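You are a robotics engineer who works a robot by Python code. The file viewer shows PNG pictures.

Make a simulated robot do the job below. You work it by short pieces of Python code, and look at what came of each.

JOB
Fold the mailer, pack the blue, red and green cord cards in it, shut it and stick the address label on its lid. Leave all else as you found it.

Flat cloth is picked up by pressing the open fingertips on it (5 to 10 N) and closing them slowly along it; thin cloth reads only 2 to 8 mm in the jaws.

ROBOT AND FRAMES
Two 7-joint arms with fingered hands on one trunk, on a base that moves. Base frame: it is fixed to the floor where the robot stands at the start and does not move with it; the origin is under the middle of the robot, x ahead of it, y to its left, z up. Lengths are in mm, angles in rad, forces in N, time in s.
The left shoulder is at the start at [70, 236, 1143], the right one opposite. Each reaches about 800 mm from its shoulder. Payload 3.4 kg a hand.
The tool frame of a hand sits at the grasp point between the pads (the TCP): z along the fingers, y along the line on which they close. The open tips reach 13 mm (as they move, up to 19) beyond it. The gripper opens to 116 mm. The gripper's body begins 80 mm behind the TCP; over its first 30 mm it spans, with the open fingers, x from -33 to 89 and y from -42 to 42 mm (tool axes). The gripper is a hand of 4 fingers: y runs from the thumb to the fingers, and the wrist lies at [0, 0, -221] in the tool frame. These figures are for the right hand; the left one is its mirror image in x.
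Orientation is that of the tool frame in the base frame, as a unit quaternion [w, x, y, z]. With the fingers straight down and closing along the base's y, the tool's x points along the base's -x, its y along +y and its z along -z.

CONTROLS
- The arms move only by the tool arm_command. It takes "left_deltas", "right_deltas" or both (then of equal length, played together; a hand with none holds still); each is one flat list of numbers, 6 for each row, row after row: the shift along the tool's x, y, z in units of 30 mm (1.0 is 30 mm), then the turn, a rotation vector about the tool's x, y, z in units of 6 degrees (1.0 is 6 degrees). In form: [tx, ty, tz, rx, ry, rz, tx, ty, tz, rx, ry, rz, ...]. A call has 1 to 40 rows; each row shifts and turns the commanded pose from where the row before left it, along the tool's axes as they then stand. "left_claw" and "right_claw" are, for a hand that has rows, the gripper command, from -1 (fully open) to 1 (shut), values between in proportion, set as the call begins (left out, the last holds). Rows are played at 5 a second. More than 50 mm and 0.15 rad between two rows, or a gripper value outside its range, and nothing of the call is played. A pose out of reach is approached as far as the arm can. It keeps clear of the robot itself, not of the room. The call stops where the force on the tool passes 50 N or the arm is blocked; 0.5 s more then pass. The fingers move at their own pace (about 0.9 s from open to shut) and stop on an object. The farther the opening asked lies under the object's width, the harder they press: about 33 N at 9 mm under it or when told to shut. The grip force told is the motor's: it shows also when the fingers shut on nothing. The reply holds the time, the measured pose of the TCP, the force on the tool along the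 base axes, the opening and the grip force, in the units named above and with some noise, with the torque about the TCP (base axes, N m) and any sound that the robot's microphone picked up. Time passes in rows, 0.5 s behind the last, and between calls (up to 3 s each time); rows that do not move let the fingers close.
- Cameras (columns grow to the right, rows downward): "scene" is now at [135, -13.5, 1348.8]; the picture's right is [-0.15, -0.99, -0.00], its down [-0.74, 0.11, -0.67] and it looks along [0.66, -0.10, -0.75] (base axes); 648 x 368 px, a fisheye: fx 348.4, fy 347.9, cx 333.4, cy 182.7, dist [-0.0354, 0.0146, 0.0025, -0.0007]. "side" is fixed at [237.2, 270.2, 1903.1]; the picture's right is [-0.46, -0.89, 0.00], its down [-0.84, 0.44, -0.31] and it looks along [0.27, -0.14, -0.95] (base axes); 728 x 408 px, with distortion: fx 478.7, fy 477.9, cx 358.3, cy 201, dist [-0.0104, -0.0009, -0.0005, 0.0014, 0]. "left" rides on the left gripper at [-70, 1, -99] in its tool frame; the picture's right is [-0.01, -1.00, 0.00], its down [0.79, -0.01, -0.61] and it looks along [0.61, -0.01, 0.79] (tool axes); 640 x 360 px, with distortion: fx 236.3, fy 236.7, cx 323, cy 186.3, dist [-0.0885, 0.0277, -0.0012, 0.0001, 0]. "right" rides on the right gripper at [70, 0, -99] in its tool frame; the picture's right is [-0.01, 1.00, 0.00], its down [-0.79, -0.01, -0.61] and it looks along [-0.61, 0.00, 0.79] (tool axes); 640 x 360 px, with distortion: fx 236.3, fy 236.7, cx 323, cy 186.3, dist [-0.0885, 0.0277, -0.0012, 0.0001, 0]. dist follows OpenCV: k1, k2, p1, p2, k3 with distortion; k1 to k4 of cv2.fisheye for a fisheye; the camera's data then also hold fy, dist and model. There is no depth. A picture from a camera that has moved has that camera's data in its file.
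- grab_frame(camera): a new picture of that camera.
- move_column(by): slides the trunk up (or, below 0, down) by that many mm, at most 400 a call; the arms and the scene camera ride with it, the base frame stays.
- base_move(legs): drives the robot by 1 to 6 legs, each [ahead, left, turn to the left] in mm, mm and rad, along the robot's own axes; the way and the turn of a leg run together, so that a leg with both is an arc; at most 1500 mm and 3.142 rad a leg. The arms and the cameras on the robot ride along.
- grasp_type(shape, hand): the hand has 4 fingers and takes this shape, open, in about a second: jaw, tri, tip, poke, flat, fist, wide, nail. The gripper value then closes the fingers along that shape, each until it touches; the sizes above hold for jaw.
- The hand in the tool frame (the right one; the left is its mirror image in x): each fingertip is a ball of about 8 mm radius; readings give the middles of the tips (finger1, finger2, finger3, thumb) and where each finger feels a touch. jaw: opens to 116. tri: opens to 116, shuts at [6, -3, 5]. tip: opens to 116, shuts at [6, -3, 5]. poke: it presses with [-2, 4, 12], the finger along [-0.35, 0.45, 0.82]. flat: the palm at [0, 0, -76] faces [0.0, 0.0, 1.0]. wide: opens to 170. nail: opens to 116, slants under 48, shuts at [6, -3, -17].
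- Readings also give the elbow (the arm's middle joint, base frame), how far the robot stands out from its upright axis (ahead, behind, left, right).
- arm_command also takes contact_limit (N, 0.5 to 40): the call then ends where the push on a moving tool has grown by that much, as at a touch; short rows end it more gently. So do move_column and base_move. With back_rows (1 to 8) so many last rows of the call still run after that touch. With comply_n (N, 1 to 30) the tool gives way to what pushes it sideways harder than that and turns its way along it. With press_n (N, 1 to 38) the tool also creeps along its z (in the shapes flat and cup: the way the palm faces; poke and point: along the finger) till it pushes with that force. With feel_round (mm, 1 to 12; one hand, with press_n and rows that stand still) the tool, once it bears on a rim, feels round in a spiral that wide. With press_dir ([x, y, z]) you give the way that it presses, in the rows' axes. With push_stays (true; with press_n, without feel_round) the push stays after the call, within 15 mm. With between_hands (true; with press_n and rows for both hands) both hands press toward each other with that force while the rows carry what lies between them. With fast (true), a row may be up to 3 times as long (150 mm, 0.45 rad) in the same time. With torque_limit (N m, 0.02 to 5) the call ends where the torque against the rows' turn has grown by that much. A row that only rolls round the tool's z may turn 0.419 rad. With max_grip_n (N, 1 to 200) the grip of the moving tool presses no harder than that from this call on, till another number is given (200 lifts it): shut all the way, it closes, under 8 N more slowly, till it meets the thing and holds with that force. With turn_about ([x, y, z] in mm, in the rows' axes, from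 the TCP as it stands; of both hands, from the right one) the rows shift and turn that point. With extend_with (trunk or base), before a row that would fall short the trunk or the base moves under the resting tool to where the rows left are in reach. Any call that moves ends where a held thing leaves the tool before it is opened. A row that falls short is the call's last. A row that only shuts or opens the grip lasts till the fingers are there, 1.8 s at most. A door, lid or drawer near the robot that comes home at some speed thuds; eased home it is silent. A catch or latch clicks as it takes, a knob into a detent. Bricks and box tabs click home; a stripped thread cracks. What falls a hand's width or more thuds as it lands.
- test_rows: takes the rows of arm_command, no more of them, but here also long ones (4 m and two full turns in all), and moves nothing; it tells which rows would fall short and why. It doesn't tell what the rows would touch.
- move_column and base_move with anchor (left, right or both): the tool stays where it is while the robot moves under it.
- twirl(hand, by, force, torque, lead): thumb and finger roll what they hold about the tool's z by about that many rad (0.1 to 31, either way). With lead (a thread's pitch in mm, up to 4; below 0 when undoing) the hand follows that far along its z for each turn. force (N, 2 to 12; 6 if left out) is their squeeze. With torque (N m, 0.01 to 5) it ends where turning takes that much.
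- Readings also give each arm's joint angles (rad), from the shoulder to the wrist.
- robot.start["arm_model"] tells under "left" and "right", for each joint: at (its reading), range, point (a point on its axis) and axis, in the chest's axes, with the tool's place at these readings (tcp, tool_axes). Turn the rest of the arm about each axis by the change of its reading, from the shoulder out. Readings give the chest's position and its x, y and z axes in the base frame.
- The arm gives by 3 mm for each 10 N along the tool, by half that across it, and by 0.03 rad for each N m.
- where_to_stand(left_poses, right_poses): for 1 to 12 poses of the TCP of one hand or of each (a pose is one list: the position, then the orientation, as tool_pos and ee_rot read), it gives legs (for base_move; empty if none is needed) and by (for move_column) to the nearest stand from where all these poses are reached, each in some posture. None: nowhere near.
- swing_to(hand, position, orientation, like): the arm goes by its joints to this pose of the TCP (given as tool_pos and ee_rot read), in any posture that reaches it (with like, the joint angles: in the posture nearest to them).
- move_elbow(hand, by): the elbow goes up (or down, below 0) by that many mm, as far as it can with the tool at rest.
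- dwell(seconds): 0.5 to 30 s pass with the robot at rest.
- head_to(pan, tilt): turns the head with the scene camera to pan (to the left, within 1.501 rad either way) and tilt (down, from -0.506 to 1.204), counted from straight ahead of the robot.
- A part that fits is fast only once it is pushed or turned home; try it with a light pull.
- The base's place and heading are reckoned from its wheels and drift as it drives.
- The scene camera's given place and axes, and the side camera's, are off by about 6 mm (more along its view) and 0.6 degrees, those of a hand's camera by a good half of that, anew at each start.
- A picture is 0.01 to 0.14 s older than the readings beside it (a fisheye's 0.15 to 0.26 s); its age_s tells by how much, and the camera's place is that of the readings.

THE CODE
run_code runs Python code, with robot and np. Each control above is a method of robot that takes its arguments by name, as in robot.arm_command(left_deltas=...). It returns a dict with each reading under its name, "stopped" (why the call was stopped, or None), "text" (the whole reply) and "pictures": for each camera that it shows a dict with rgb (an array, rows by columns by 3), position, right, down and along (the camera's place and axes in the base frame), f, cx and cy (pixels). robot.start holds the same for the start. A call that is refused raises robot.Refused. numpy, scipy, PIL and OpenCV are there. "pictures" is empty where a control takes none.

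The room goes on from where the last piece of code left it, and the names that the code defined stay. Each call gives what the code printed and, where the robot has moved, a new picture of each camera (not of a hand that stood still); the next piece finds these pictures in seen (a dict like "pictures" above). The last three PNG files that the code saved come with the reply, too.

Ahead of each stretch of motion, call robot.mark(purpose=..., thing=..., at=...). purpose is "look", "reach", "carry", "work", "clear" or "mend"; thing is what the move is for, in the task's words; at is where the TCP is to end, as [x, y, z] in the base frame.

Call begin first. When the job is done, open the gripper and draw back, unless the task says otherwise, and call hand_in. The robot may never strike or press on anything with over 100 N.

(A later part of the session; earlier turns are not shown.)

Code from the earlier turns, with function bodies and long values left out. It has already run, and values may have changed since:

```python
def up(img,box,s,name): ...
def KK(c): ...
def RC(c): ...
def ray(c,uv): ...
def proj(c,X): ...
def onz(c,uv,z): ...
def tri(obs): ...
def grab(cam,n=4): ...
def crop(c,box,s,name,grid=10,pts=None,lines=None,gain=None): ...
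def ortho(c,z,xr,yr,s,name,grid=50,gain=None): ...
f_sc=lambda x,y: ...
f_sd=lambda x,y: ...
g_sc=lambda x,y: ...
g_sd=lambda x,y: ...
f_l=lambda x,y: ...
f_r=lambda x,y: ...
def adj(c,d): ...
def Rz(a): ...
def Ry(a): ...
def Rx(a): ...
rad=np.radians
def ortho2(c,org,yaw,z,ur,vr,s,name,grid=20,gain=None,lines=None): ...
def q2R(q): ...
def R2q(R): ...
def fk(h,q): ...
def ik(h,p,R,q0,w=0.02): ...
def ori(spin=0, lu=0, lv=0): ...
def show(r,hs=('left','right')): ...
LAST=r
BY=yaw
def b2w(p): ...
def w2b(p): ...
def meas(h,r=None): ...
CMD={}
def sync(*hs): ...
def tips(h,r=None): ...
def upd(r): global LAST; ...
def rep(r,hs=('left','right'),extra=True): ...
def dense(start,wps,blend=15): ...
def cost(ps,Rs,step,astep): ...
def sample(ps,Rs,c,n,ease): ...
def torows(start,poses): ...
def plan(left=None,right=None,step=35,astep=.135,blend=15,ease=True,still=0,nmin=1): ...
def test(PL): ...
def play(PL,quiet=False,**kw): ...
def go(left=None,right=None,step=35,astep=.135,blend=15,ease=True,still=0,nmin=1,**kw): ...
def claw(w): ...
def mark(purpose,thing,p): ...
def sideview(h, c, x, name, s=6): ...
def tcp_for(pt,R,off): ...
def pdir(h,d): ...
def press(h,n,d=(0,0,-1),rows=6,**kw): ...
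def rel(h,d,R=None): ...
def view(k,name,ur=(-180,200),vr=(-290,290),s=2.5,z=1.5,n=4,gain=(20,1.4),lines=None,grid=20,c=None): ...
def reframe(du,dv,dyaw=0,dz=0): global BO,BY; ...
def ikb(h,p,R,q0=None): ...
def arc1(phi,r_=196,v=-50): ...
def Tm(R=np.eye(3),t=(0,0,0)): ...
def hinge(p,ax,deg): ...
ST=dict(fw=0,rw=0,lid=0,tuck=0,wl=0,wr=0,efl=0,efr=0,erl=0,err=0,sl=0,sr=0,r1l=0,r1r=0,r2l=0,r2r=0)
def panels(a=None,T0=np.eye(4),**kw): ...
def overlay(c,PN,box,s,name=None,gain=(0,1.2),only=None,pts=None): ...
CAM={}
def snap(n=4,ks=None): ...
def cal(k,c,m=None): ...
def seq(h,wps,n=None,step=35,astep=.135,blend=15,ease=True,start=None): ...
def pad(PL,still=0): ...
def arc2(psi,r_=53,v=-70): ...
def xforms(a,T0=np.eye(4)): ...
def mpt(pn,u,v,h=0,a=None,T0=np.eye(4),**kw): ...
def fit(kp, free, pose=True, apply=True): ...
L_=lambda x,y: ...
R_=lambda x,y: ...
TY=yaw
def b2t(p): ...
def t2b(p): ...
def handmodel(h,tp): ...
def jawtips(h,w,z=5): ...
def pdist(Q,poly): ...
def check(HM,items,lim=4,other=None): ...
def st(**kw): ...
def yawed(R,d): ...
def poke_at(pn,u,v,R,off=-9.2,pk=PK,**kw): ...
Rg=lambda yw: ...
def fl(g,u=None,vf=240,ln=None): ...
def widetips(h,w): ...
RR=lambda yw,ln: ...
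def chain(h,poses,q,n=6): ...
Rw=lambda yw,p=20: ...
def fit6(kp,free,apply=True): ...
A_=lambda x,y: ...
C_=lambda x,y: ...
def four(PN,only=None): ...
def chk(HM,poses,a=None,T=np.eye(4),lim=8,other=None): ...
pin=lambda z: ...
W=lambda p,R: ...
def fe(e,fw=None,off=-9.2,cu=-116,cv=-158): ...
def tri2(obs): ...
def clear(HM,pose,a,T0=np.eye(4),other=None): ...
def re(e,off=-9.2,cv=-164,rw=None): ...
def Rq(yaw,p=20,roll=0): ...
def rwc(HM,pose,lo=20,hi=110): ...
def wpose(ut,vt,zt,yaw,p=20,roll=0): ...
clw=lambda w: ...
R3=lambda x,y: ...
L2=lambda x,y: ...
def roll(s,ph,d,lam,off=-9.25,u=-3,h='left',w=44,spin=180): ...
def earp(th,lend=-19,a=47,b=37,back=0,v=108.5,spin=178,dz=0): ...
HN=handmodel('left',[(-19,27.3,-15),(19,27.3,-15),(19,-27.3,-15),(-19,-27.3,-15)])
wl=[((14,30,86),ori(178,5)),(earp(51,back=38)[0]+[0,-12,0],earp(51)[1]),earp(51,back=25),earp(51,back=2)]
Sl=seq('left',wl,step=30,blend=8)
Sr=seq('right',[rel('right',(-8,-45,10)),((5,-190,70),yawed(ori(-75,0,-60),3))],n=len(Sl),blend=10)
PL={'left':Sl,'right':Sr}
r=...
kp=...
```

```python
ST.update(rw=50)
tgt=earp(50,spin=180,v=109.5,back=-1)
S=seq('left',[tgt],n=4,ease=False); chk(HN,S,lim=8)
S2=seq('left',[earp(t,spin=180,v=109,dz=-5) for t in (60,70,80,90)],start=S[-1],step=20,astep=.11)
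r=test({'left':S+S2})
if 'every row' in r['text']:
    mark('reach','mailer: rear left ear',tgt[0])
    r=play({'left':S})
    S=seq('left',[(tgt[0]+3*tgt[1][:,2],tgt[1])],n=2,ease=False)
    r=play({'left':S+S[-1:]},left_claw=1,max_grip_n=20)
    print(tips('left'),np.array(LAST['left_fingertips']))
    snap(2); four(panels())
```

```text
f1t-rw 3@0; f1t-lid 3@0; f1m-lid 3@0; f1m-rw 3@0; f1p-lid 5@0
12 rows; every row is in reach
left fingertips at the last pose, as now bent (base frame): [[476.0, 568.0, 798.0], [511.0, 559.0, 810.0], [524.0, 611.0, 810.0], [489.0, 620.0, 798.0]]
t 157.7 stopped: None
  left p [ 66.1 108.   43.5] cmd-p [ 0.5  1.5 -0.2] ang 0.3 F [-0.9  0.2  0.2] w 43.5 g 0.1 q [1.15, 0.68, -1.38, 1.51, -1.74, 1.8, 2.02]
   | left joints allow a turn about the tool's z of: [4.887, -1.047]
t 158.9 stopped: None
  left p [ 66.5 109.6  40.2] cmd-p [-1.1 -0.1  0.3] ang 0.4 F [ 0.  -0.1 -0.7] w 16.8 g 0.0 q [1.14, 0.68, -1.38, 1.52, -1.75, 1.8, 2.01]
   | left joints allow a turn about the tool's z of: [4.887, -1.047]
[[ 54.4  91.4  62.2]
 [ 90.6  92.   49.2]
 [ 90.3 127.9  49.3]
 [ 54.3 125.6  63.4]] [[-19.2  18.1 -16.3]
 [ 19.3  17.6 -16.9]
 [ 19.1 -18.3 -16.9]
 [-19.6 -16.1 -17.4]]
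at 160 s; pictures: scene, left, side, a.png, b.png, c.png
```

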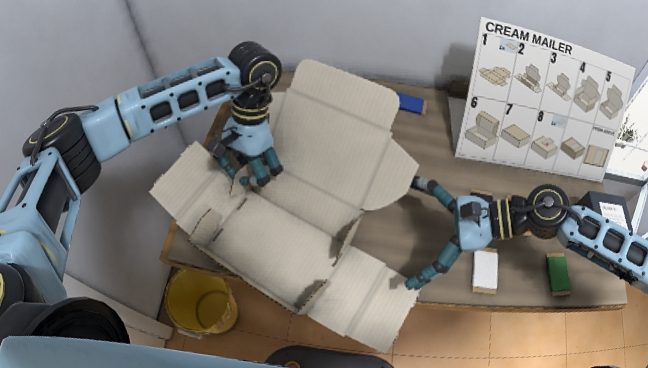

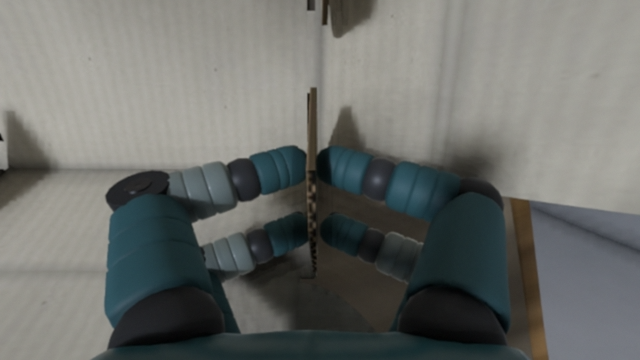

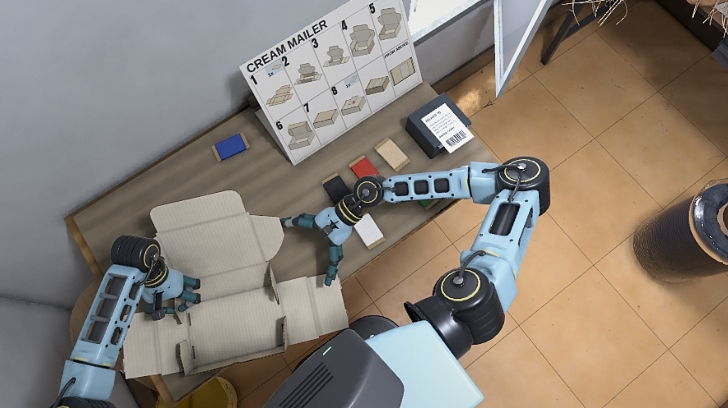

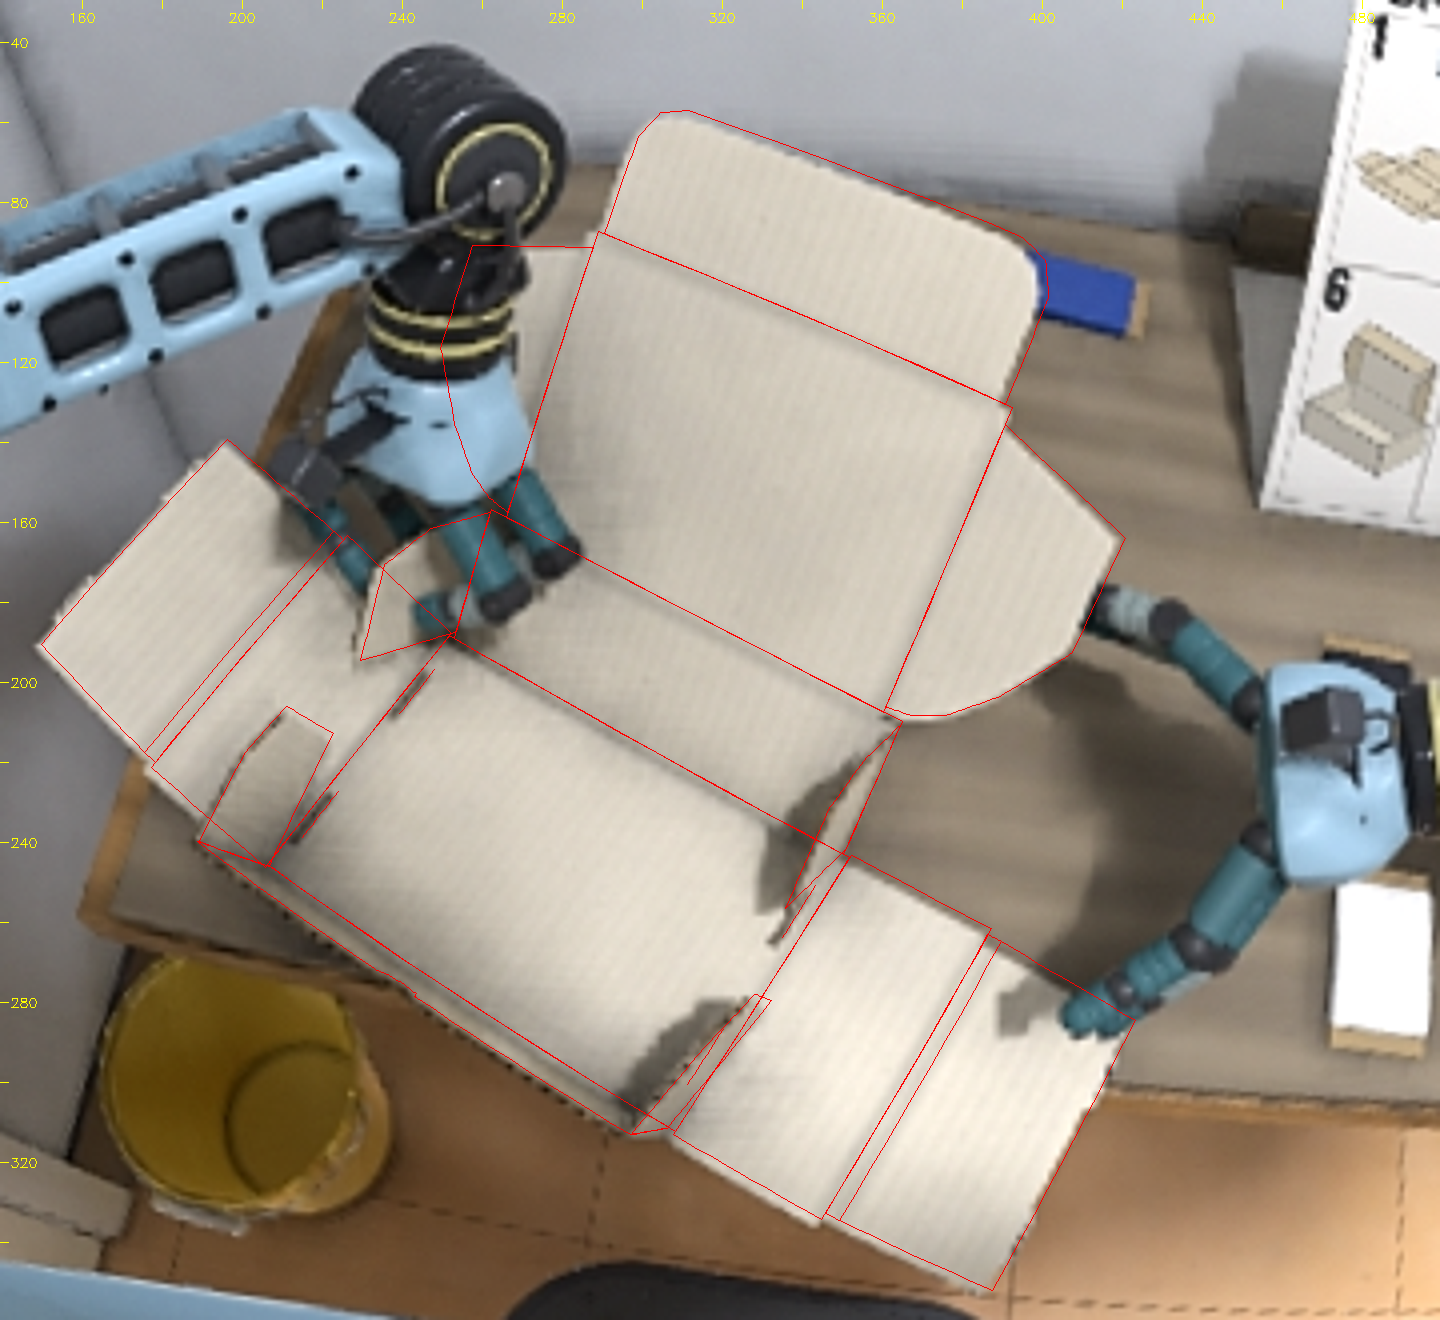

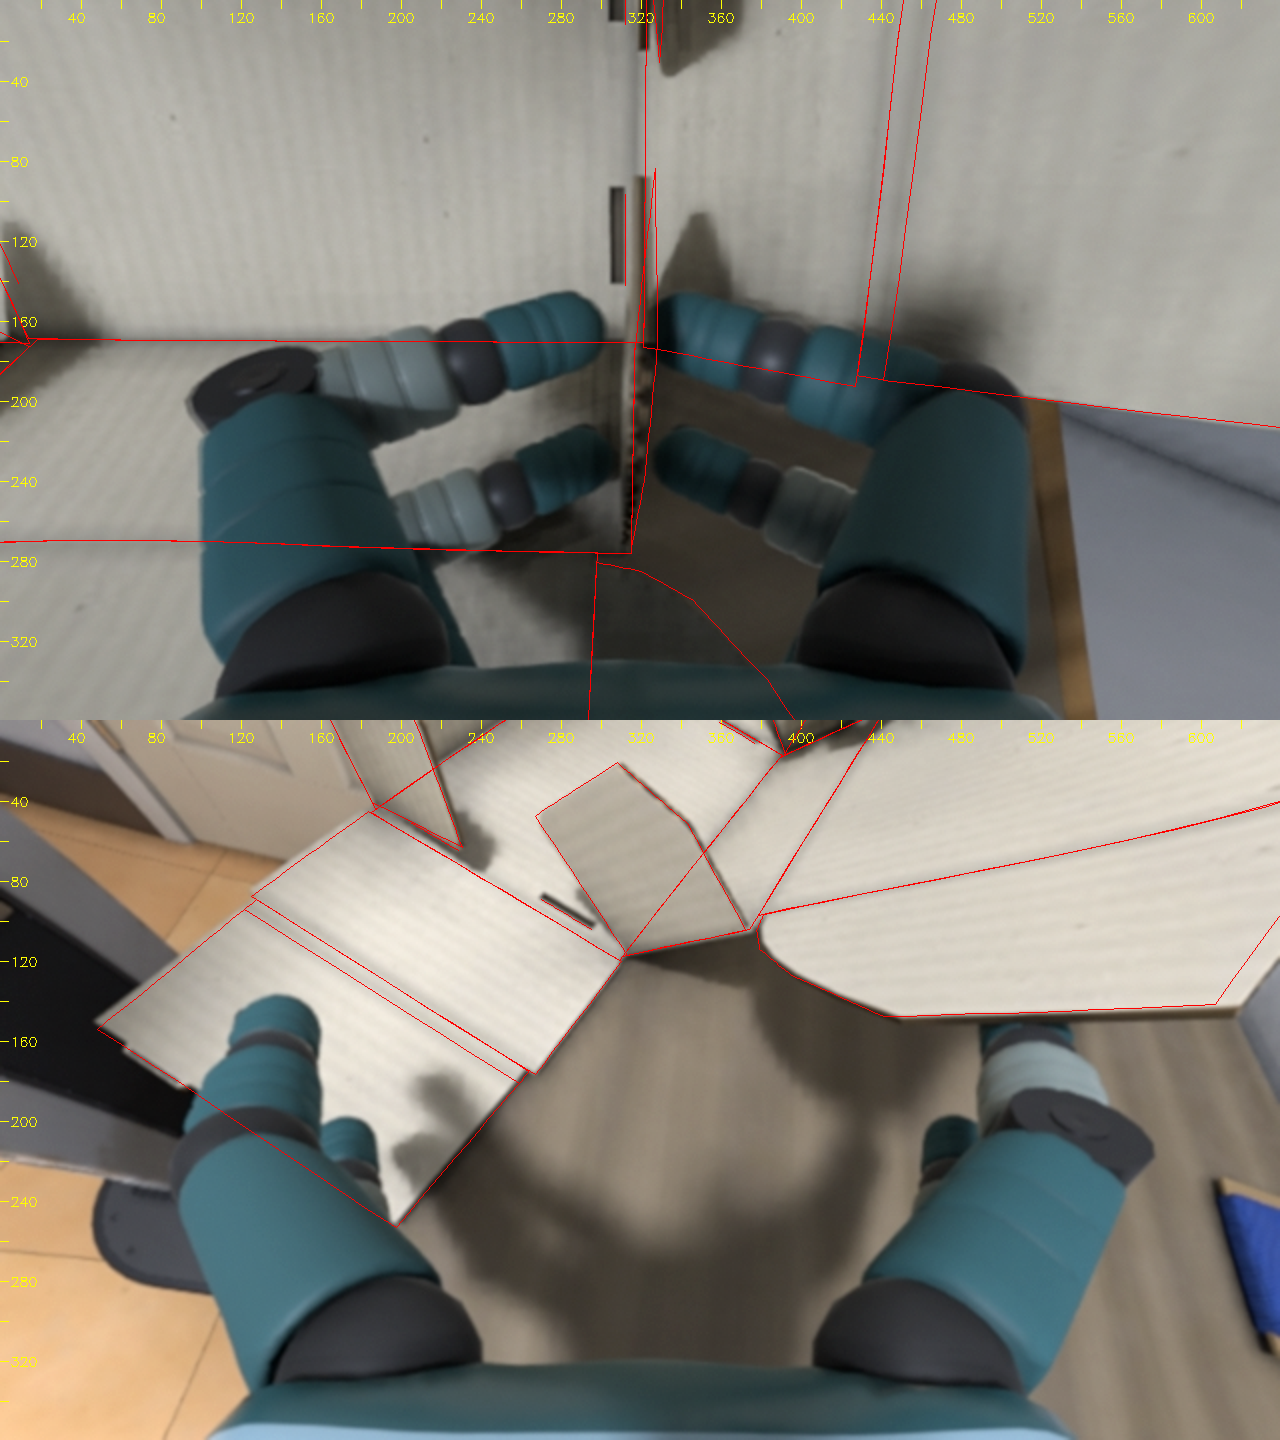

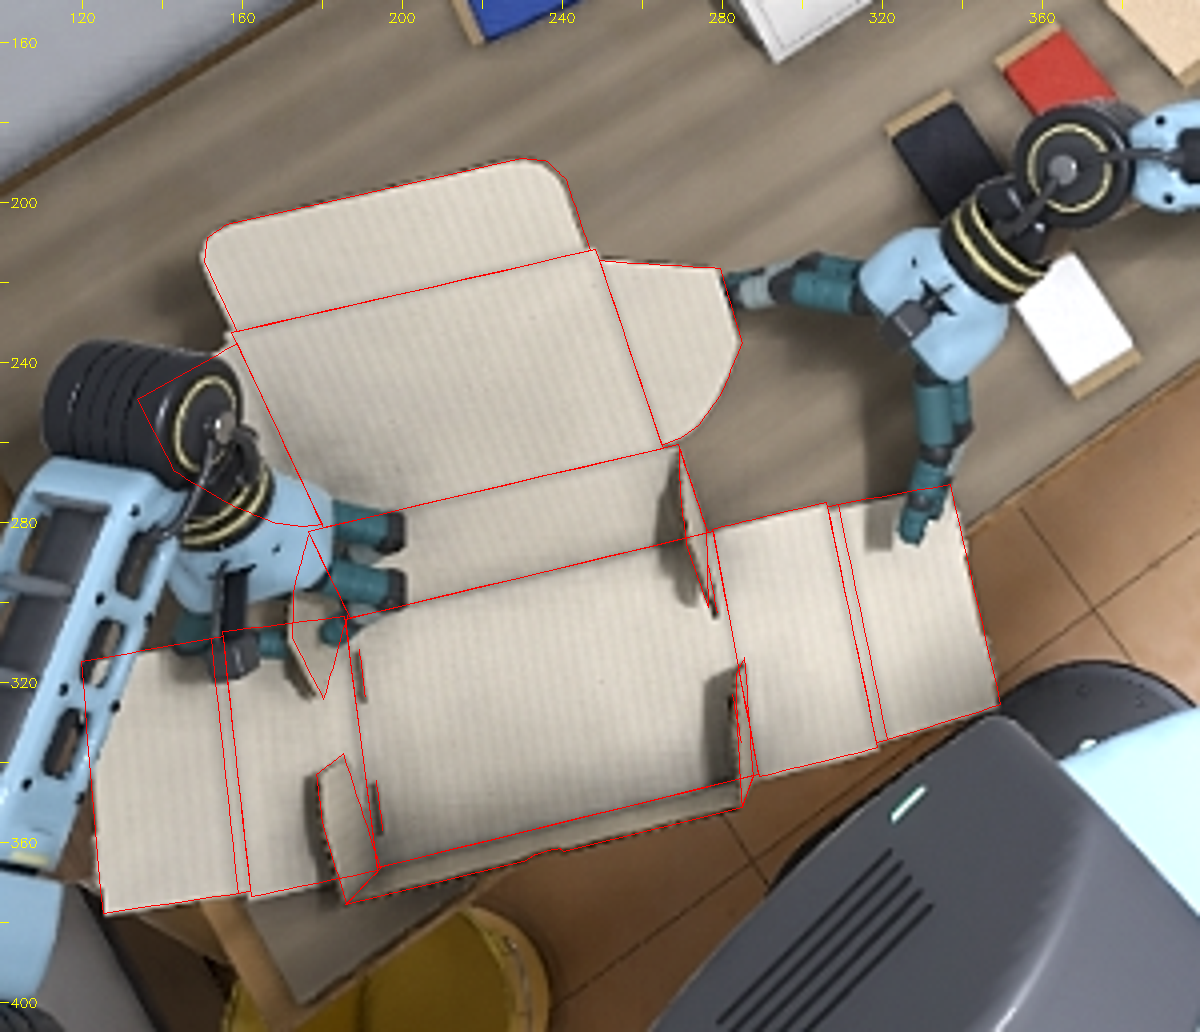

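```python
S=[CMD['left']]*2+seq('left',[earp(t,spin=180,v=109,dz=-5) for t in (60,70,80,90)],step=20,astep=.11)
mark('work','mailer: raise its rear wall by the ear',S[-1][0])
r=play({'left':S})
print(tips('left'),np.array(LAST['left_fingertips']))
snap(2); four(panels(rw=88))
```

```text
t 162.2 stopped: None
  left p [ 41.4 108.4  26.7] cmd-p [-1.   0.6 -0.5] ang 0.1 F [-0.7  0.8  3.8] w 0.0 g 19.9 q [0.88, 1.23, -1.34, 2.22, -2.23, 1.1, 2.26]
   | left_touch: [[-18.6, 2.5, -19.4], [17.7, 1.9, -18.3], [20.0, -1.4, -18.7], [-18.1, 0.3, -19.5]]
   | left joints allow a turn about the tool's z of: [5.411, -0.698]
[[ 16.8  99.9  39. ]
 [ 53.4 101.5  50.9]
 [ 53.2 114.8  50.3]
 [ 16.8 113.5  39.5]] [[-19.2   8.5 -19.6]
 [ 19.3   6.9 -19. ]
 [ 18.9  -6.4 -18.4]
 [-19.1  -5.1 -20.1]]
at 162 s; pictures: scene, left, side, a.png, b.png, c.png
```

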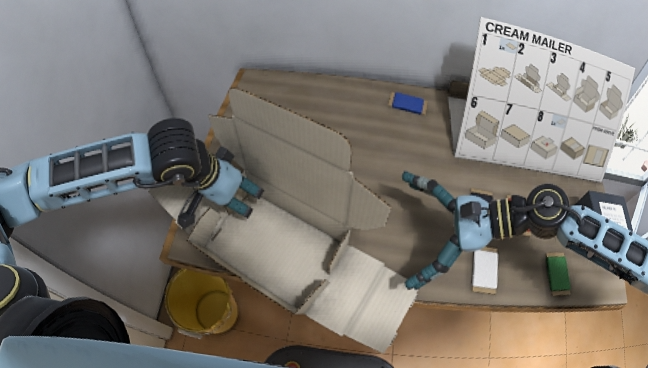

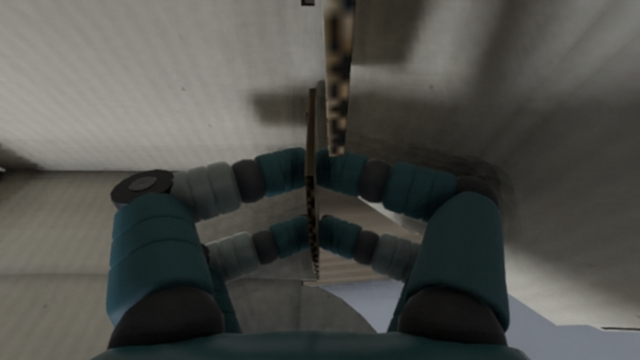

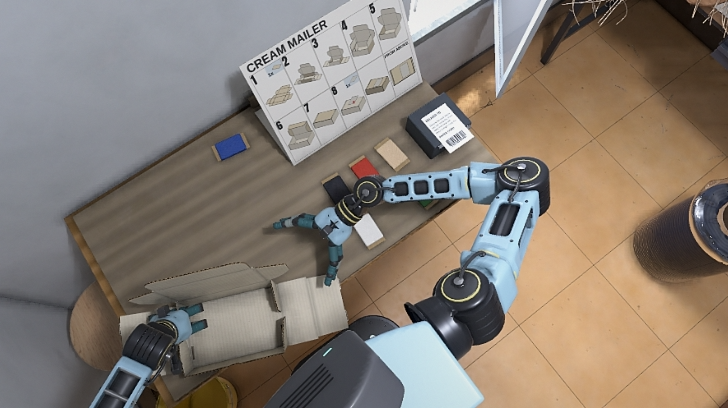

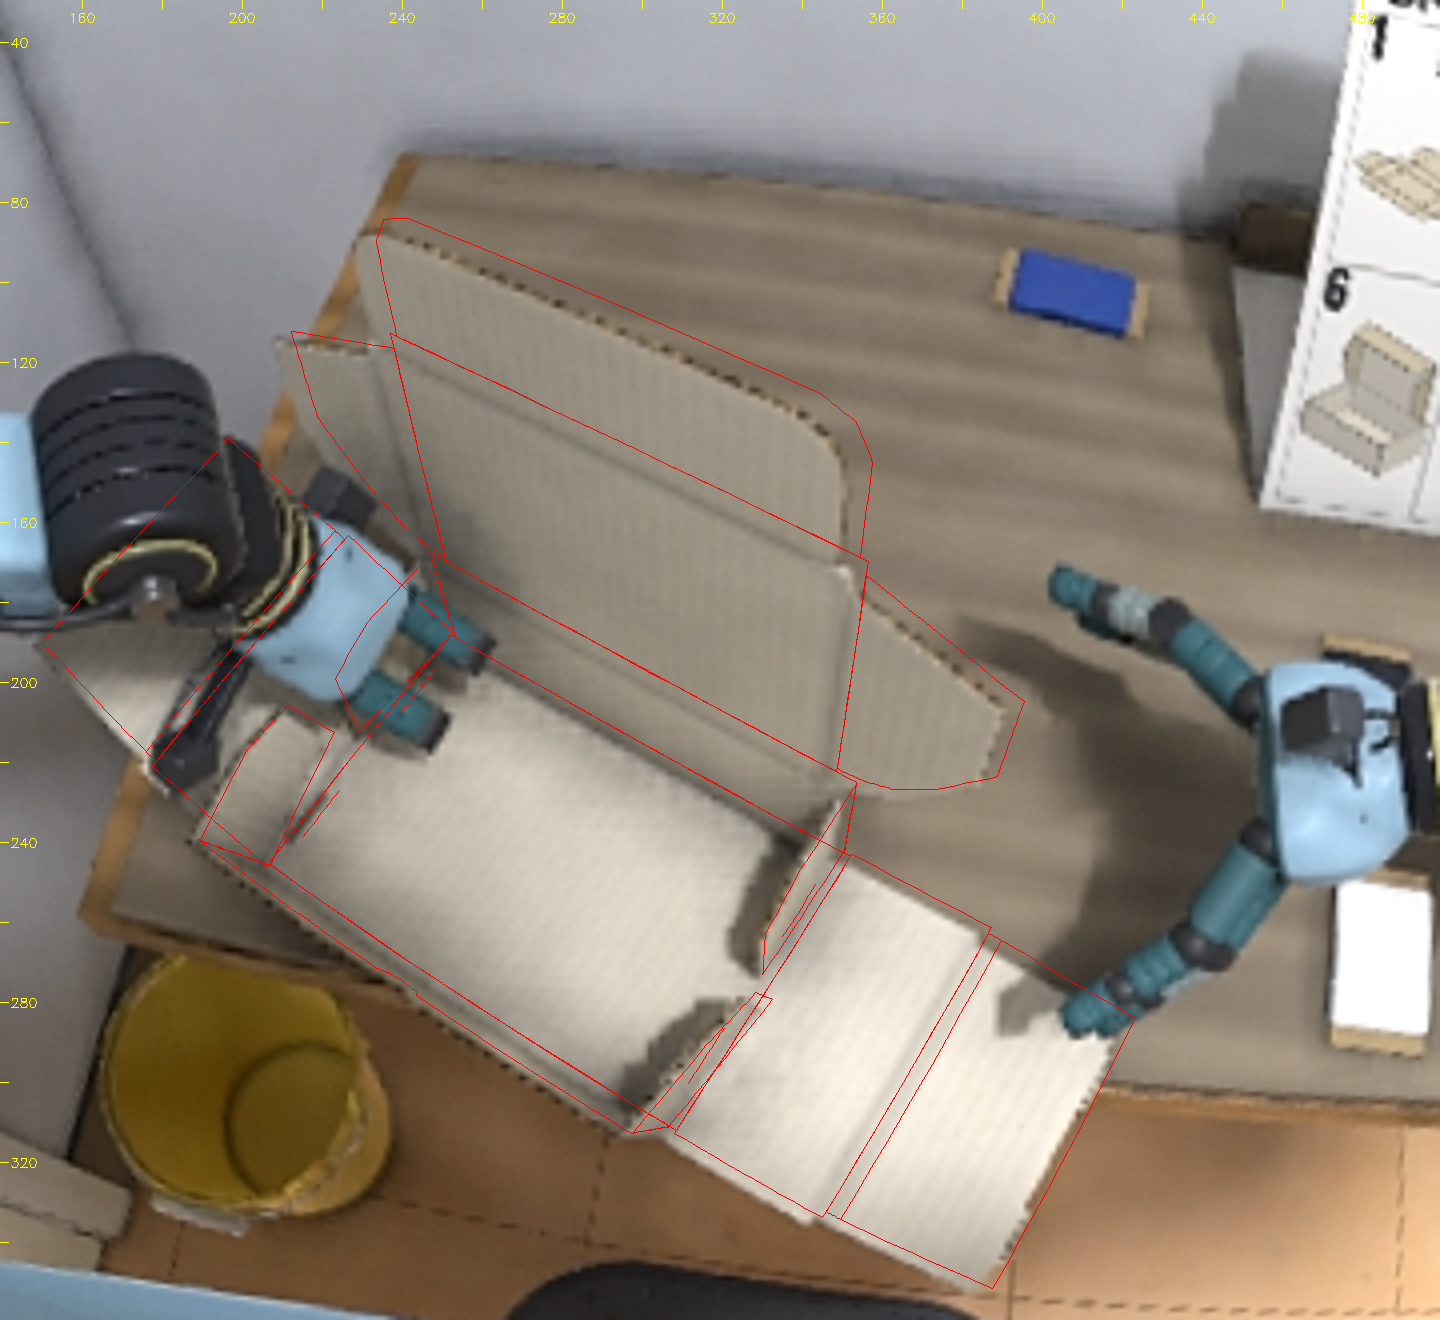

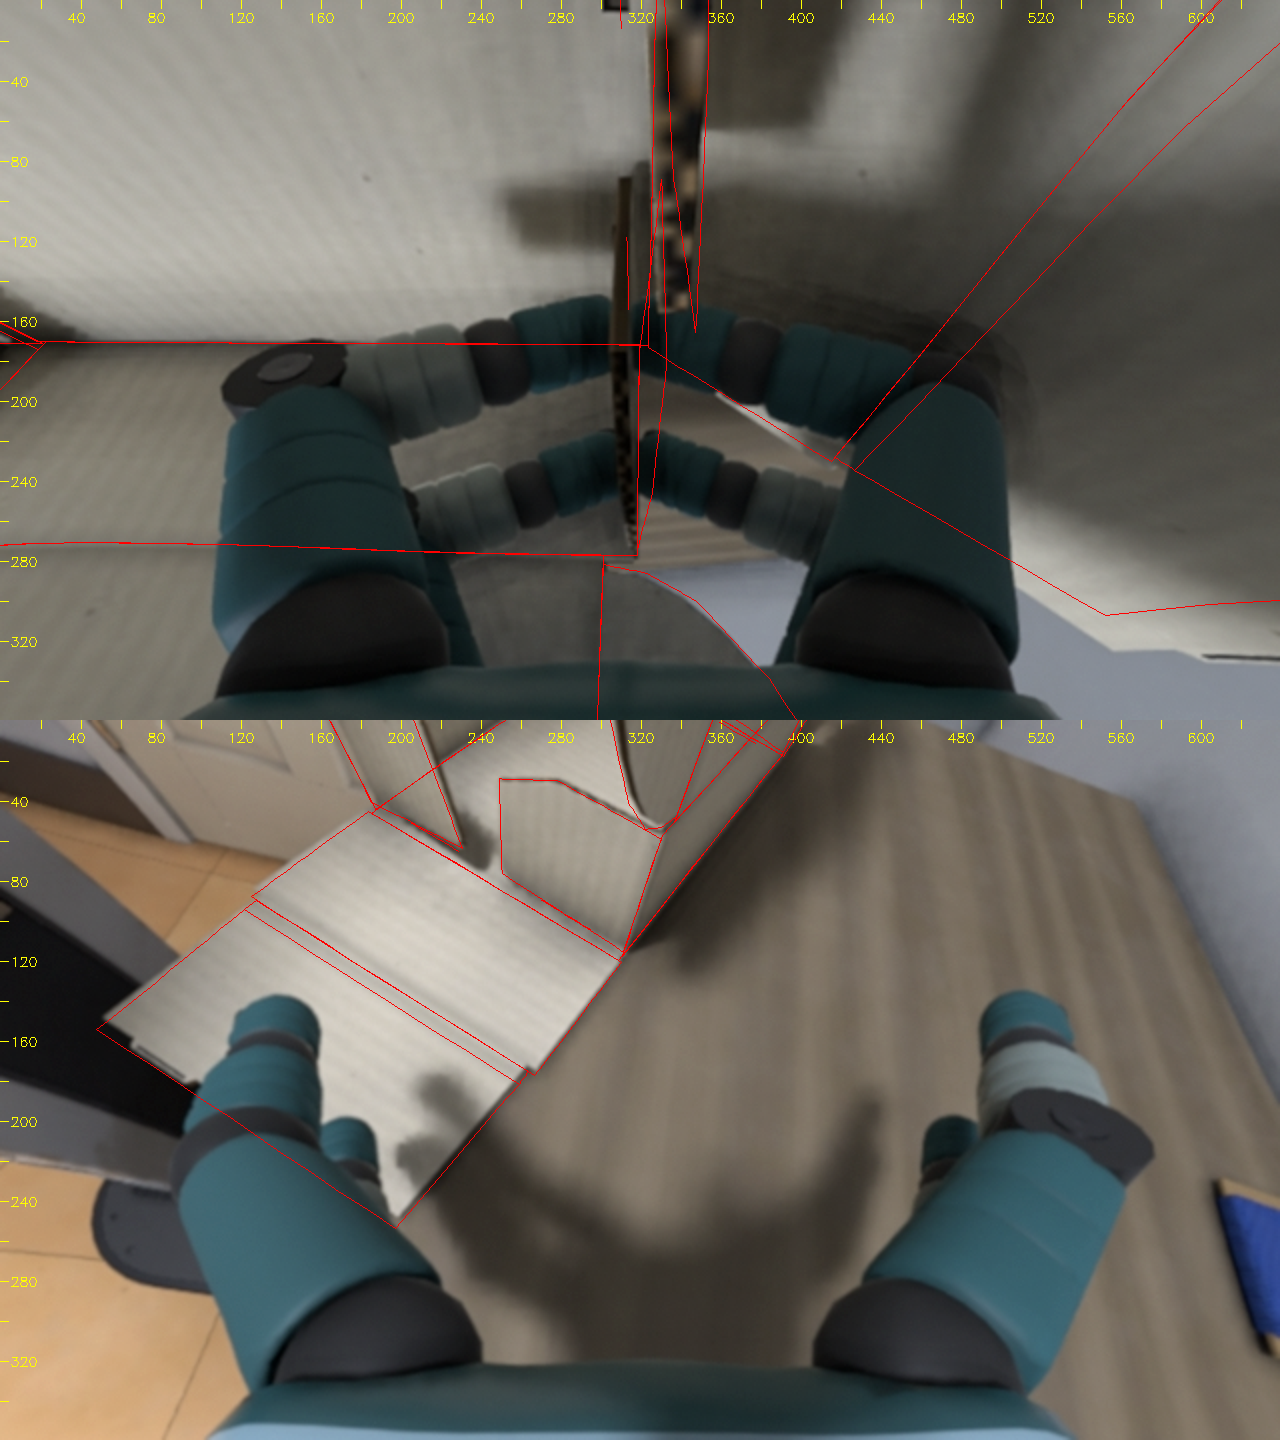

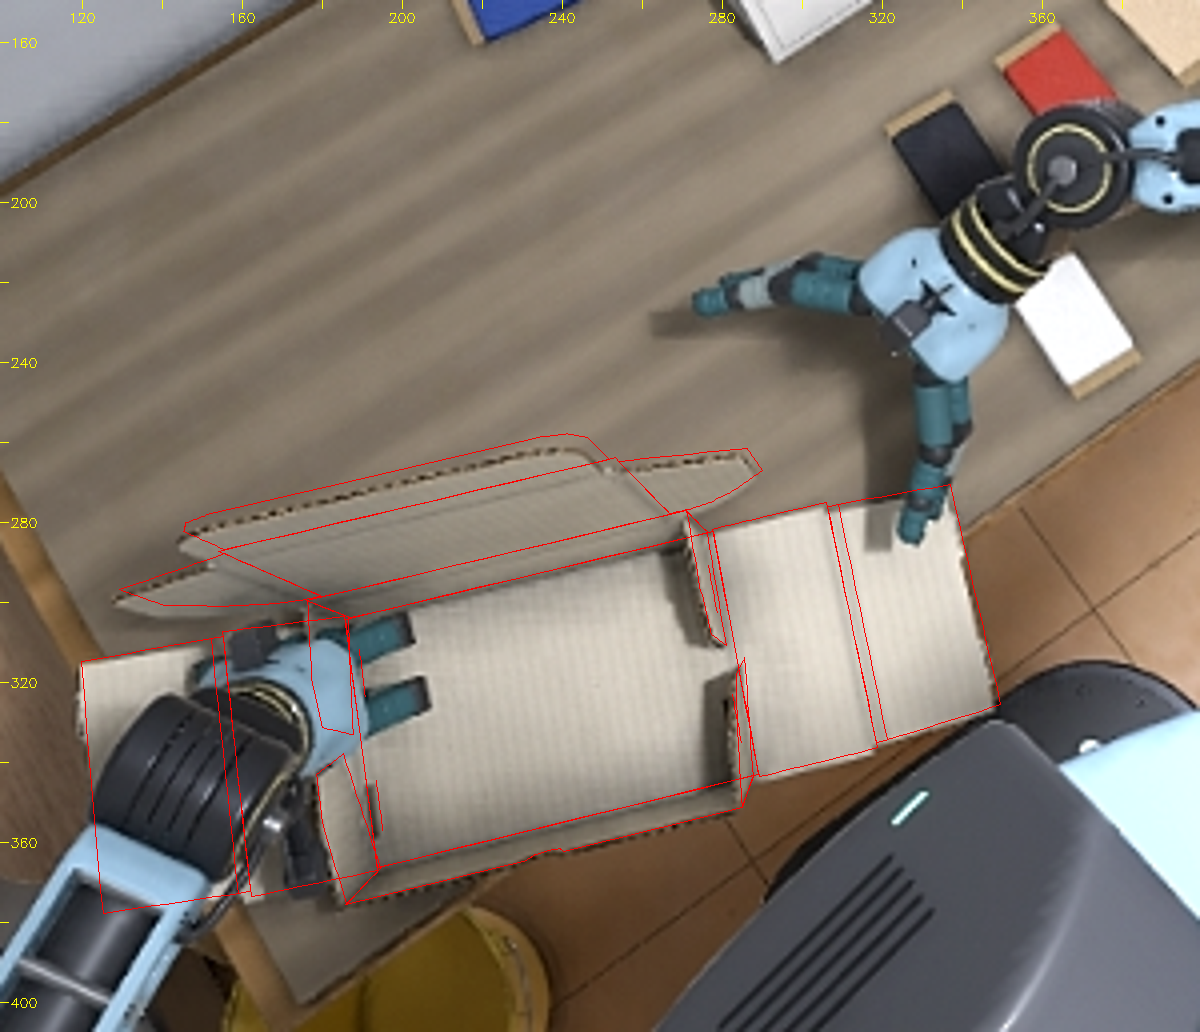

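```python
ST.update(rw=88.5,lid=2,erl=90,sl=35)
HRj=handmodel('right',jawtips('right',40))
wr=[((70,-225,88),yawed(ori(-35,0,-42),0)),((-12,-195,108),ori(-8,0,-14)),((-10,-118,102),ori(0)),((-5,-111,70),ori(0)),((-5,-110.5,29.5),ori(0))]
S=seq('right',wr,step=34,blend=10); chk(HRj,seq('right',wr,n=40,blend=10),lim=14)
r=test({'right':S}); print(LAST['right_joint angles'])
q=chain('right',[(str(i),w) for i,w in enumerate(wr)],np.array(LAST['right_joint angles']))
```

```text
f3t-efr 13@36; pod-wr 14@36
16 rows; right hand would fall short: row 4, 5, 6, 7, 8, 9, 10 (row 4: joint 3, 7 at its end (1 is at the shoulder); short by 10.0 mm and 0.105 rad; another posture of the arm reaches the last pose; with extend_with the robot looks for a place from which the rows are in reach)
right fingertips at the last pose, as now bent (base frame): [[408.0, 474.0, 801.0], [445.0, 465.0, 801.0], [404.0, 300.0, 800.0], [367.0, 309.0, 800.0]]
[0.869, 1.171, -1.44, 2.014, -0.911, 0.625, 3.021]
0 [1.92, 1.34, -2.57, 2.38, -1.32, 0.29, 3.0] err 14.8 10.7 elbow [  68.6 -657.7  383.7] margin 0.0
1 [2.17, 0.37, -2.23, 2.51, 1.39, -0.74, 1.04] err 4.6 1.3 elbow [ 134.  -433.   511.8] margin 0.0
2 [1.82, 0.13, -1.92, 2.07, 1.65, -1.18, 0.69] err 0.0 0.0 elbow [ 146.  -353.6  438. ] margin 0.45
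3 [1.64, 0.14, -1.9, 2.0, 1.5, -1.25, 0.68] err 0.0 0.0 elbow [ 152.4 -353.1  389.4] margin 0.51
4 [1.47, 0.15, -1.9, 1.95, 1.34, -1.29, 0.66] err 0.0 0.0 elbow [ 151.1 -356.3  341.4] margin 0.55
at 162 s; pictures: scene, side
```

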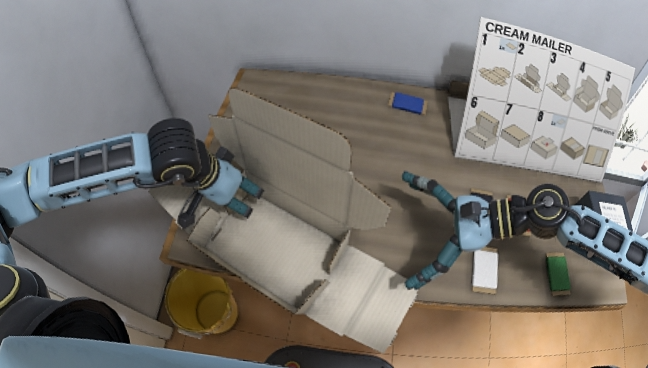

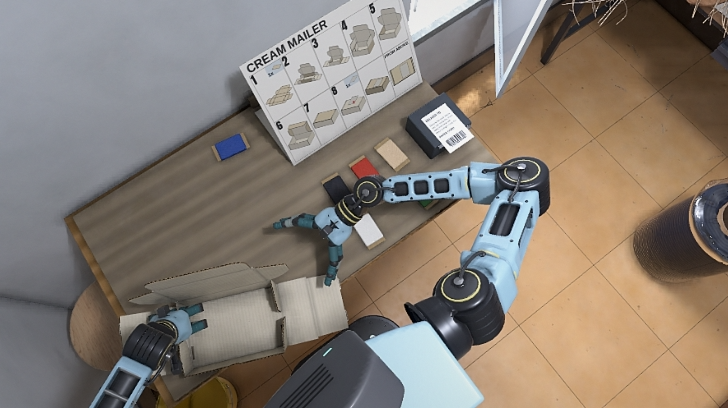

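```python
for sp in (15,22,30):
    wr=[((75,-205,92),yawed(ori(-15,0,-36),20)),((-12,-180,108),yawed(ori(0,0,-10),sp+8)),((-12,-118,102),ori(sp+2)),((-6,-111,70),ori(sp)),((-5,-111,29.5),ori(sp))]
    S=seq('right',wr,step=34,blend=10); chk(HRj,seq('right',wr,n=40,blend=10),lim=14)
    r=test({'right':S})
    q=chain('right',[(str(i),w) for i,w in enumerate(wr)],np.array(LAST['right_joint angles']))
```

```text
f1p-wr -3@23; f1m-wr -2@23; f1t-wr 6@22; f0m-wr 11@16; f0t-wr 13@15
18 rows; right hand would fall short: row 14, 15 (row 14: joint 6, 7 at its end (1 is at the shoulder); short by 28.0 mm and 0.122 rad; another posture of the arm reaches the last pose; with extend_with the robot looks for a place from which the rows are in reach)
right fingertips at the last pose, as now bent (base frame): [[386.0, 471.0, 801.0], [424.0, 472.0, 801.0], [426.0, 302.0, 800.0], [388.0, 301.0, 800.0]]
0 [1.02, 1.18, -1.42, 2.35, -1.69, 0.88, 2.93] err 0.1 0.1 elbow [  89.6 -627.6  315. ] margin 0.07
1 [0.5, 0.41, -0.98, 2.42, -2.29, 2.01, 3.0] err 4.2 1.8 elbow [  54.2 -473.5  157.3] margin 0.0
2 [0.61, 0.18, -1.08, 2.11, -2.37, 2.01, 3.0] err 21.3 9.1 elbow [  57.7 -405.3  161.8] margin 0.0
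3 [0.53, 0.14, -1.09, 2.03, -2.5, 2.01, 3.0] err 13.8 5.7 elbow [  37.7 -400.1  149. ] margin 0.0
4 [0.47, 0.1, -1.12, 1.95, -2.62, 2.01, 3.0] err 2.4 0.9 elbow [  19.6 -397.2  139.1] margin 0.0
  f1p-wr -4@22; f1m-wr -3@22; f1t-wr 5@22; f0m-wr 11@16; f0t-efr 12@35; f0t-wr 13@15; f2t-err 14@39
18 rows; right hand would fall short: row 14, 15 (row 14: joint 6, 7 at its end (1 is at the shoulder); short by 9.0 mm and 0.035 rad; another posture of the arm reaches the last pose; with extend_with the robot looks for a place from which the rows are in reach)
right fingertips at the last pose, as now bent (base frame): [[375.0, 468.0, 801.0], [413.0, 473.0, 801.0], [437.0, 305.0, 800.0], [399.0, 300.0, 800.0]]
0 [1.02, 1.18, -1.42, 2.35, -1.69, 0.88, 2.93] err 0.1 0.1 elbow [  89.6 -627.6  315. ] margin 0.07
1 [0.64, 0.44, -1.07, 2.4, -2.16, 1.95, 3.0] err 0.2 0.1 elbow [  82.9 -470.8  180.9] margin 0.0
2 [0.72, 0.18, -1.15, 2.08, -2.27, 2.01, 3.0] err 13.9 6.0 elbow [  77.9 -395.   181. ] margin 0.0
3 [0.64, 0.14, -1.17, 2.01, -2.4, 2.01, 3.0] err 7.1 2.9 elbow [  59.2 -391.9  165.9] margin 0.0
4 [0.59, 0.14, -1.22, 1.95, -2.48, 1.96, 3.0] err 0.1 0.0 elbow [  48.3 -396.2  156.8] margin 0.0
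  f1p-wr -2@22; f1m-wr -2@21; f1t-wr 5@21; f0t-efr 7@35; f2t-err 10@39; f0m-wr 11@15; f0t-wr 13@14; f0m-efr 13@39
19 rows; right hand would fall short: row 17, 18, 19 (row 17: the arm would meet the robot's body; short by 7.0 mm and 0.017 rad; another posture of the arm reaches the last pose; with extend_with the robot looks for a place from which the rows are in reach)
right fingertips at the last pose, as now bent (base frame): [[364.0, 463.0, 801.0], [401.0, 473.0, 801.0], [448.0, 310.0, 801.0], [411.0, 299.0, 801.0]]
0 [1.02, 1.18, -1.42, 2.35, -1.69, 0.88, 2.93] err 0.1 0.1 elbow [  89.6 -627.6  315. ] margin 0.07
1 [0.87, 0.52, -1.22, 2.38, -2.01, 1.78, 2.96] err 0.1 0.0 elbow [ 118.9 -477.1  224.3] margin 0.04
2 [0.83, 0.16, -1.23, 2.07, -2.18, 2.01, 3.0] err 4.8 2.1 elbow [  93.5 -383.5  200.4] margin 0.0
3 [0.77, 0.15, -1.26, 2.0, -2.28, 1.98, 3.0] err 0.1 0.1 elbow [  81.3 -384.2  187.4] margin 0.0
4 [0.73, 0.18, -1.33, 1.95, -2.35, 1.87, 2.97] err 0.1 0.0 elbow [  76.7 -396.1  179.7] margin 0.04
at 162 s; pictures: scene, side
```

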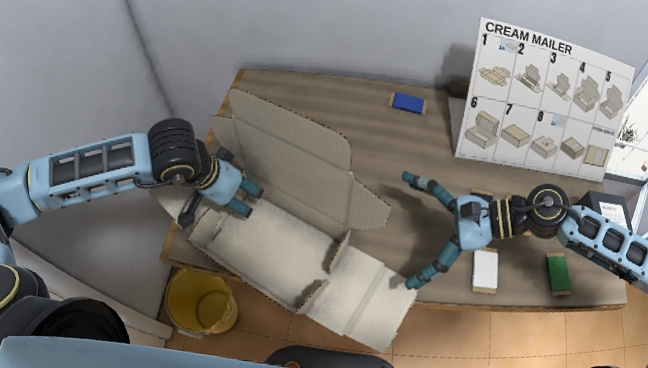

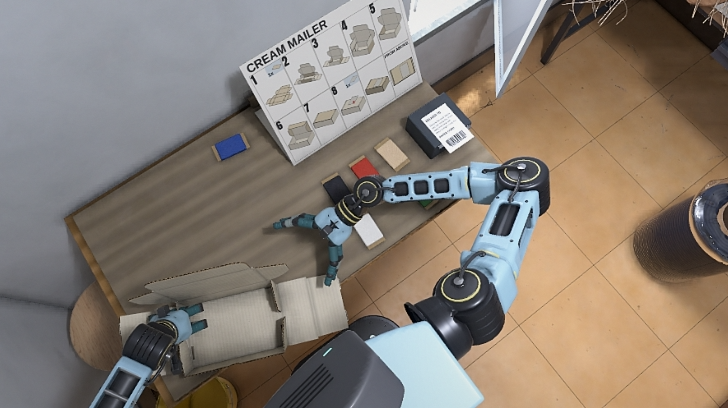

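```python
def fkb(h,q):
    ch=w2b(LAST['chest position']); Rc=Rz(BY).T@np.array(LAST['chest axes']).T
    P,Q,pts=fk(h,np.array(q)); return (Rc@P+ch,Rc@Q),np.array(pts)@Rc.T+ch
q0=np.array(LAST['right_joint angles'])
up=((105,-215,125),yawed(CMD['right'][1],0)); 
over=((-12,-175,112),ori(0,0,-8))
qa=ikb('right',*up)
qf=ikb('right',*over,q0=np.array([1.2,0.7,-1.4,2.2,1.1,-1.2,0.3]))
q=chain('right',[('over',over),('a',((-10,-116,100),ori(0))),('b',((-5,-111,29),ori(0)))],qf)
P=[fkb('right',qa+(qf-qa)*t)[0] for t in np.linspace(0,1,21)]
print(np.array([p for p,_ in P])[::2]); chk(HRj,P,lim=30)
print([ (np.degrees(np.arccos(-R[2,2]))).round() for _,R in P][::2])
```

```text
right [ 105 -215  125] [1.7, 1.29, -2.22, 2.16, -0.56, 0.58, 2.84] err 0.1 0.0 elbow [  81.8 -646.1  374.9] margin 0.16
right [ -12 -175  112] [1.57, 0.5, -1.76, 2.41, 1.33, -1.35, 0.75] err 0.1 0.0 elbow [ 168.6 -447.9  372.5] margin 0.11
over [1.57, 0.5, -1.76, 2.41, 1.33, -1.34, 0.75] err 0.1 0.0 elbow [ 168.6 -447.9  372.8] margin 0.11
a [1.58, 0.19, -1.76, 2.06, 1.49, -1.4, 0.68] err 0.0 0.0 elbow [ 156.7 -365.5  375.5] margin 0.46
b [1.43, 0.16, -1.88, 1.95, 1.32, -1.32, 0.65] err 0.0 0.0 elbow [ 150.9 -359.7  332.9] margin 0.56
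[[ 105.  -215.   125. ]
 [ 118.1 -170.   153.5]
 [ 129.4 -134.   174.4]
 [ 137.  -106.4  185.4]
 [ 138.5  -87.1  185.8]
 [ 131.9  -76.4  176.8]
 [ 115.8  -75.   161. ]
 [  90.6  -83.9  142.3]
 [  58.2 -103.9  125.3]
 [  22.4 -134.7  114. ]
 [ -12.  -175.   112. ]]
  f3p-wr -12@12; f1p-wr -12@17; f0p-lid -12@15; f1m-wr -11@17; f2m-wr -11@15; f3m-wr -11@12; f3m-lid -9@12; f1p-lid -9@17; f0p-tuck -9@15; f0t-lid -9@15; f1m-lid -9@17; f0m-lid -9@15; f3t-lid -9@13; f2p-wr -8@15; f2t-wr -7@15; f1t-wr -7@17; f1t-lid -6@17; f0p-wr -6@15; body-wr -2@14; f3t-wr -0@13; f3p-lid 4@11; f0m-tuck 8@15; f2t-lid 9@15; f0m-wr 12@16; body-tuck 14@14; cam-tuck 14@11; f2m-lid 15@14; body-lid 16@15; f1p-tuck 17@16; f0t-wr 20@16; wrist-wr 22@15; f3m-tuck 28@8; f1m-tuck 28@16; f3p-tuck 29@10; f2p-lid 30@12
[np.float64(60.0), np.float64(65.0), np.float64(69.0), np.float64(69.0), np.float64(67.0), np.float64(61.0), np.float64(54.0), np.float64(44.0), np.float64(33.0), np.float64(21.0), np.float64(8.0)]
at 162 s; pictures: none, as the robot has not moved
```

```python
HWn=handmodel('right',LAST['right_fingertips'])
res=[]
for tp in [(-60,-230,110),(-20,-240,110),(20,-250,110),(-60,-200,120),(-100,-230,110),(-20,-210,110)]:
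  for ln in (0,20,35):
    for sp in (0,20):
      for qi in ([1.2,0.7,-1.4,2.2,1.1,-1.2,0.3],[0.9,1.2,-1.3,2.2,1.4,-1.2,0.]):
        pose=(t2b(tp),yawed(ori(sp,0,-ln),22))
        ch=w2b(LAST['chest position']); Rc=Rz(BY).T@np.array(LAST['chest axes']).T
        q,e,ea,el,mg=ik('right',Rc.T@(pose[0]-ch),Rc.T@pose[1],np.array(qi),w=.1)
        if e>1 or q[5]>0: continue
        P=[fkb('right',q0+(q-q0)*t)[0] for t in np.linspace(0,1,11)]
        m=min((d,k) for p in P for k,d in clear(HRj,p,ST).items() if k[1] not in('sr','r1r','r2r','table'))
        res.append((round(m[0]),m[1],tp,ln,sp,np.round(q,2).tolist(),round(mg,2),round(min(p[0][2] for p in P))))
for x in sorted(res,key=lambda x:-x[0])[:14]: print(x)
print(b2t(CMD['right'][0]))
```

```text
(44, ('f3m', 'wr'), (20, -250, 110), 20, 20, [1.14, 1.0, -1.24, 1.86, 1.58, -1.34, -1.11], np.float64(0.65), 71)
(43, ('f3m', 'wr'), (20, -250, 110), 20, 0, [1.19, 1.0, -1.31, 1.86, 1.6, -1.32, -0.77], np.float64(0.65), 71)
(43, ('f3m', 'wr'), (20, -250, 110), 20, 0, [1.14, 1.0, -1.25, 1.86, 1.58, -1.34, -0.77], np.float64(0.65), 71)
(43, ('f3t', 'wr'), (20, -250, 110), 20, 20, [1.19, 1.0, -1.31, 1.86, 1.6, -1.32, -1.12], np.float64(0.65), 71)
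(41, ('f3m', 'wr'), (20, -250, 110), 0, 20, [1.44, 0.82, -1.56, 1.85, 1.46, -1.51, -0.89], np.float64(0.5), 71)
(41, ('f2t', 'sheet'), (20, -250, 110), 35, 0, [0.97, 1.08, -1.12, 1.82, 1.79, -1.19, -1.0], np.float64(0.69), 71)
(41, ('f2t', 'sheet'), (20, -250, 110), 35, 0, [0.94, 1.07, -1.07, 1.82, 1.78, -1.21, -0.99], np.float64(0.69), 71)
(40, ('f3m', 'wr'), (20, -250, 110), 0, 0, [1.44, 0.82, -1.56, 1.85, 1.46, -1.51, -0.54], np.float64(0.49), 71)
(40, ('f3m', 'wr'), (20, -250, 110), 0, 20, [1.48, 0.82, -1.61, 1.85, 1.48, -1.49, -0.88], np.float64(0.52), 71)
(39, ('f3t', 'wr'), (-20, -240, 110), 35, 20, [0.89, 1.17, -1.08, 2.0, 1.76, -1.13, -1.26], np.float64(0.51), 71)
(39, ('f3m', 'wr'), (20, -250, 110), 0, 0, [1.47, 0.82, -1.6, 1.85, 1.48, -1.49, -0.53], np.float64(0.52), 71)
(39, ('f2t', 'sheet'), (20, -250, 110), 35, 20, [0.96, 1.08, -1.1, 1.82, 1.79, -1.19, -1.34], np.float64(0.69), 71)
(38, ('f3t', 'wr'), (-20, -240, 110), 20, 20, [1.1, 1.07, -1.24, 2.04, 1.55, -1.31, -1.01], np.float64(0.47), 71)
(38, ('f3t', 'wr'), (-20, -240, 110), 35, 0, [0.98, 1.19, -1.19, 2.0, 1.79, -1.1, -0.92], np.float64(0.51), 71)
[ -65.5 -160.5   70. ]
at 162 s; pictures: none, as the robot has not moved
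```

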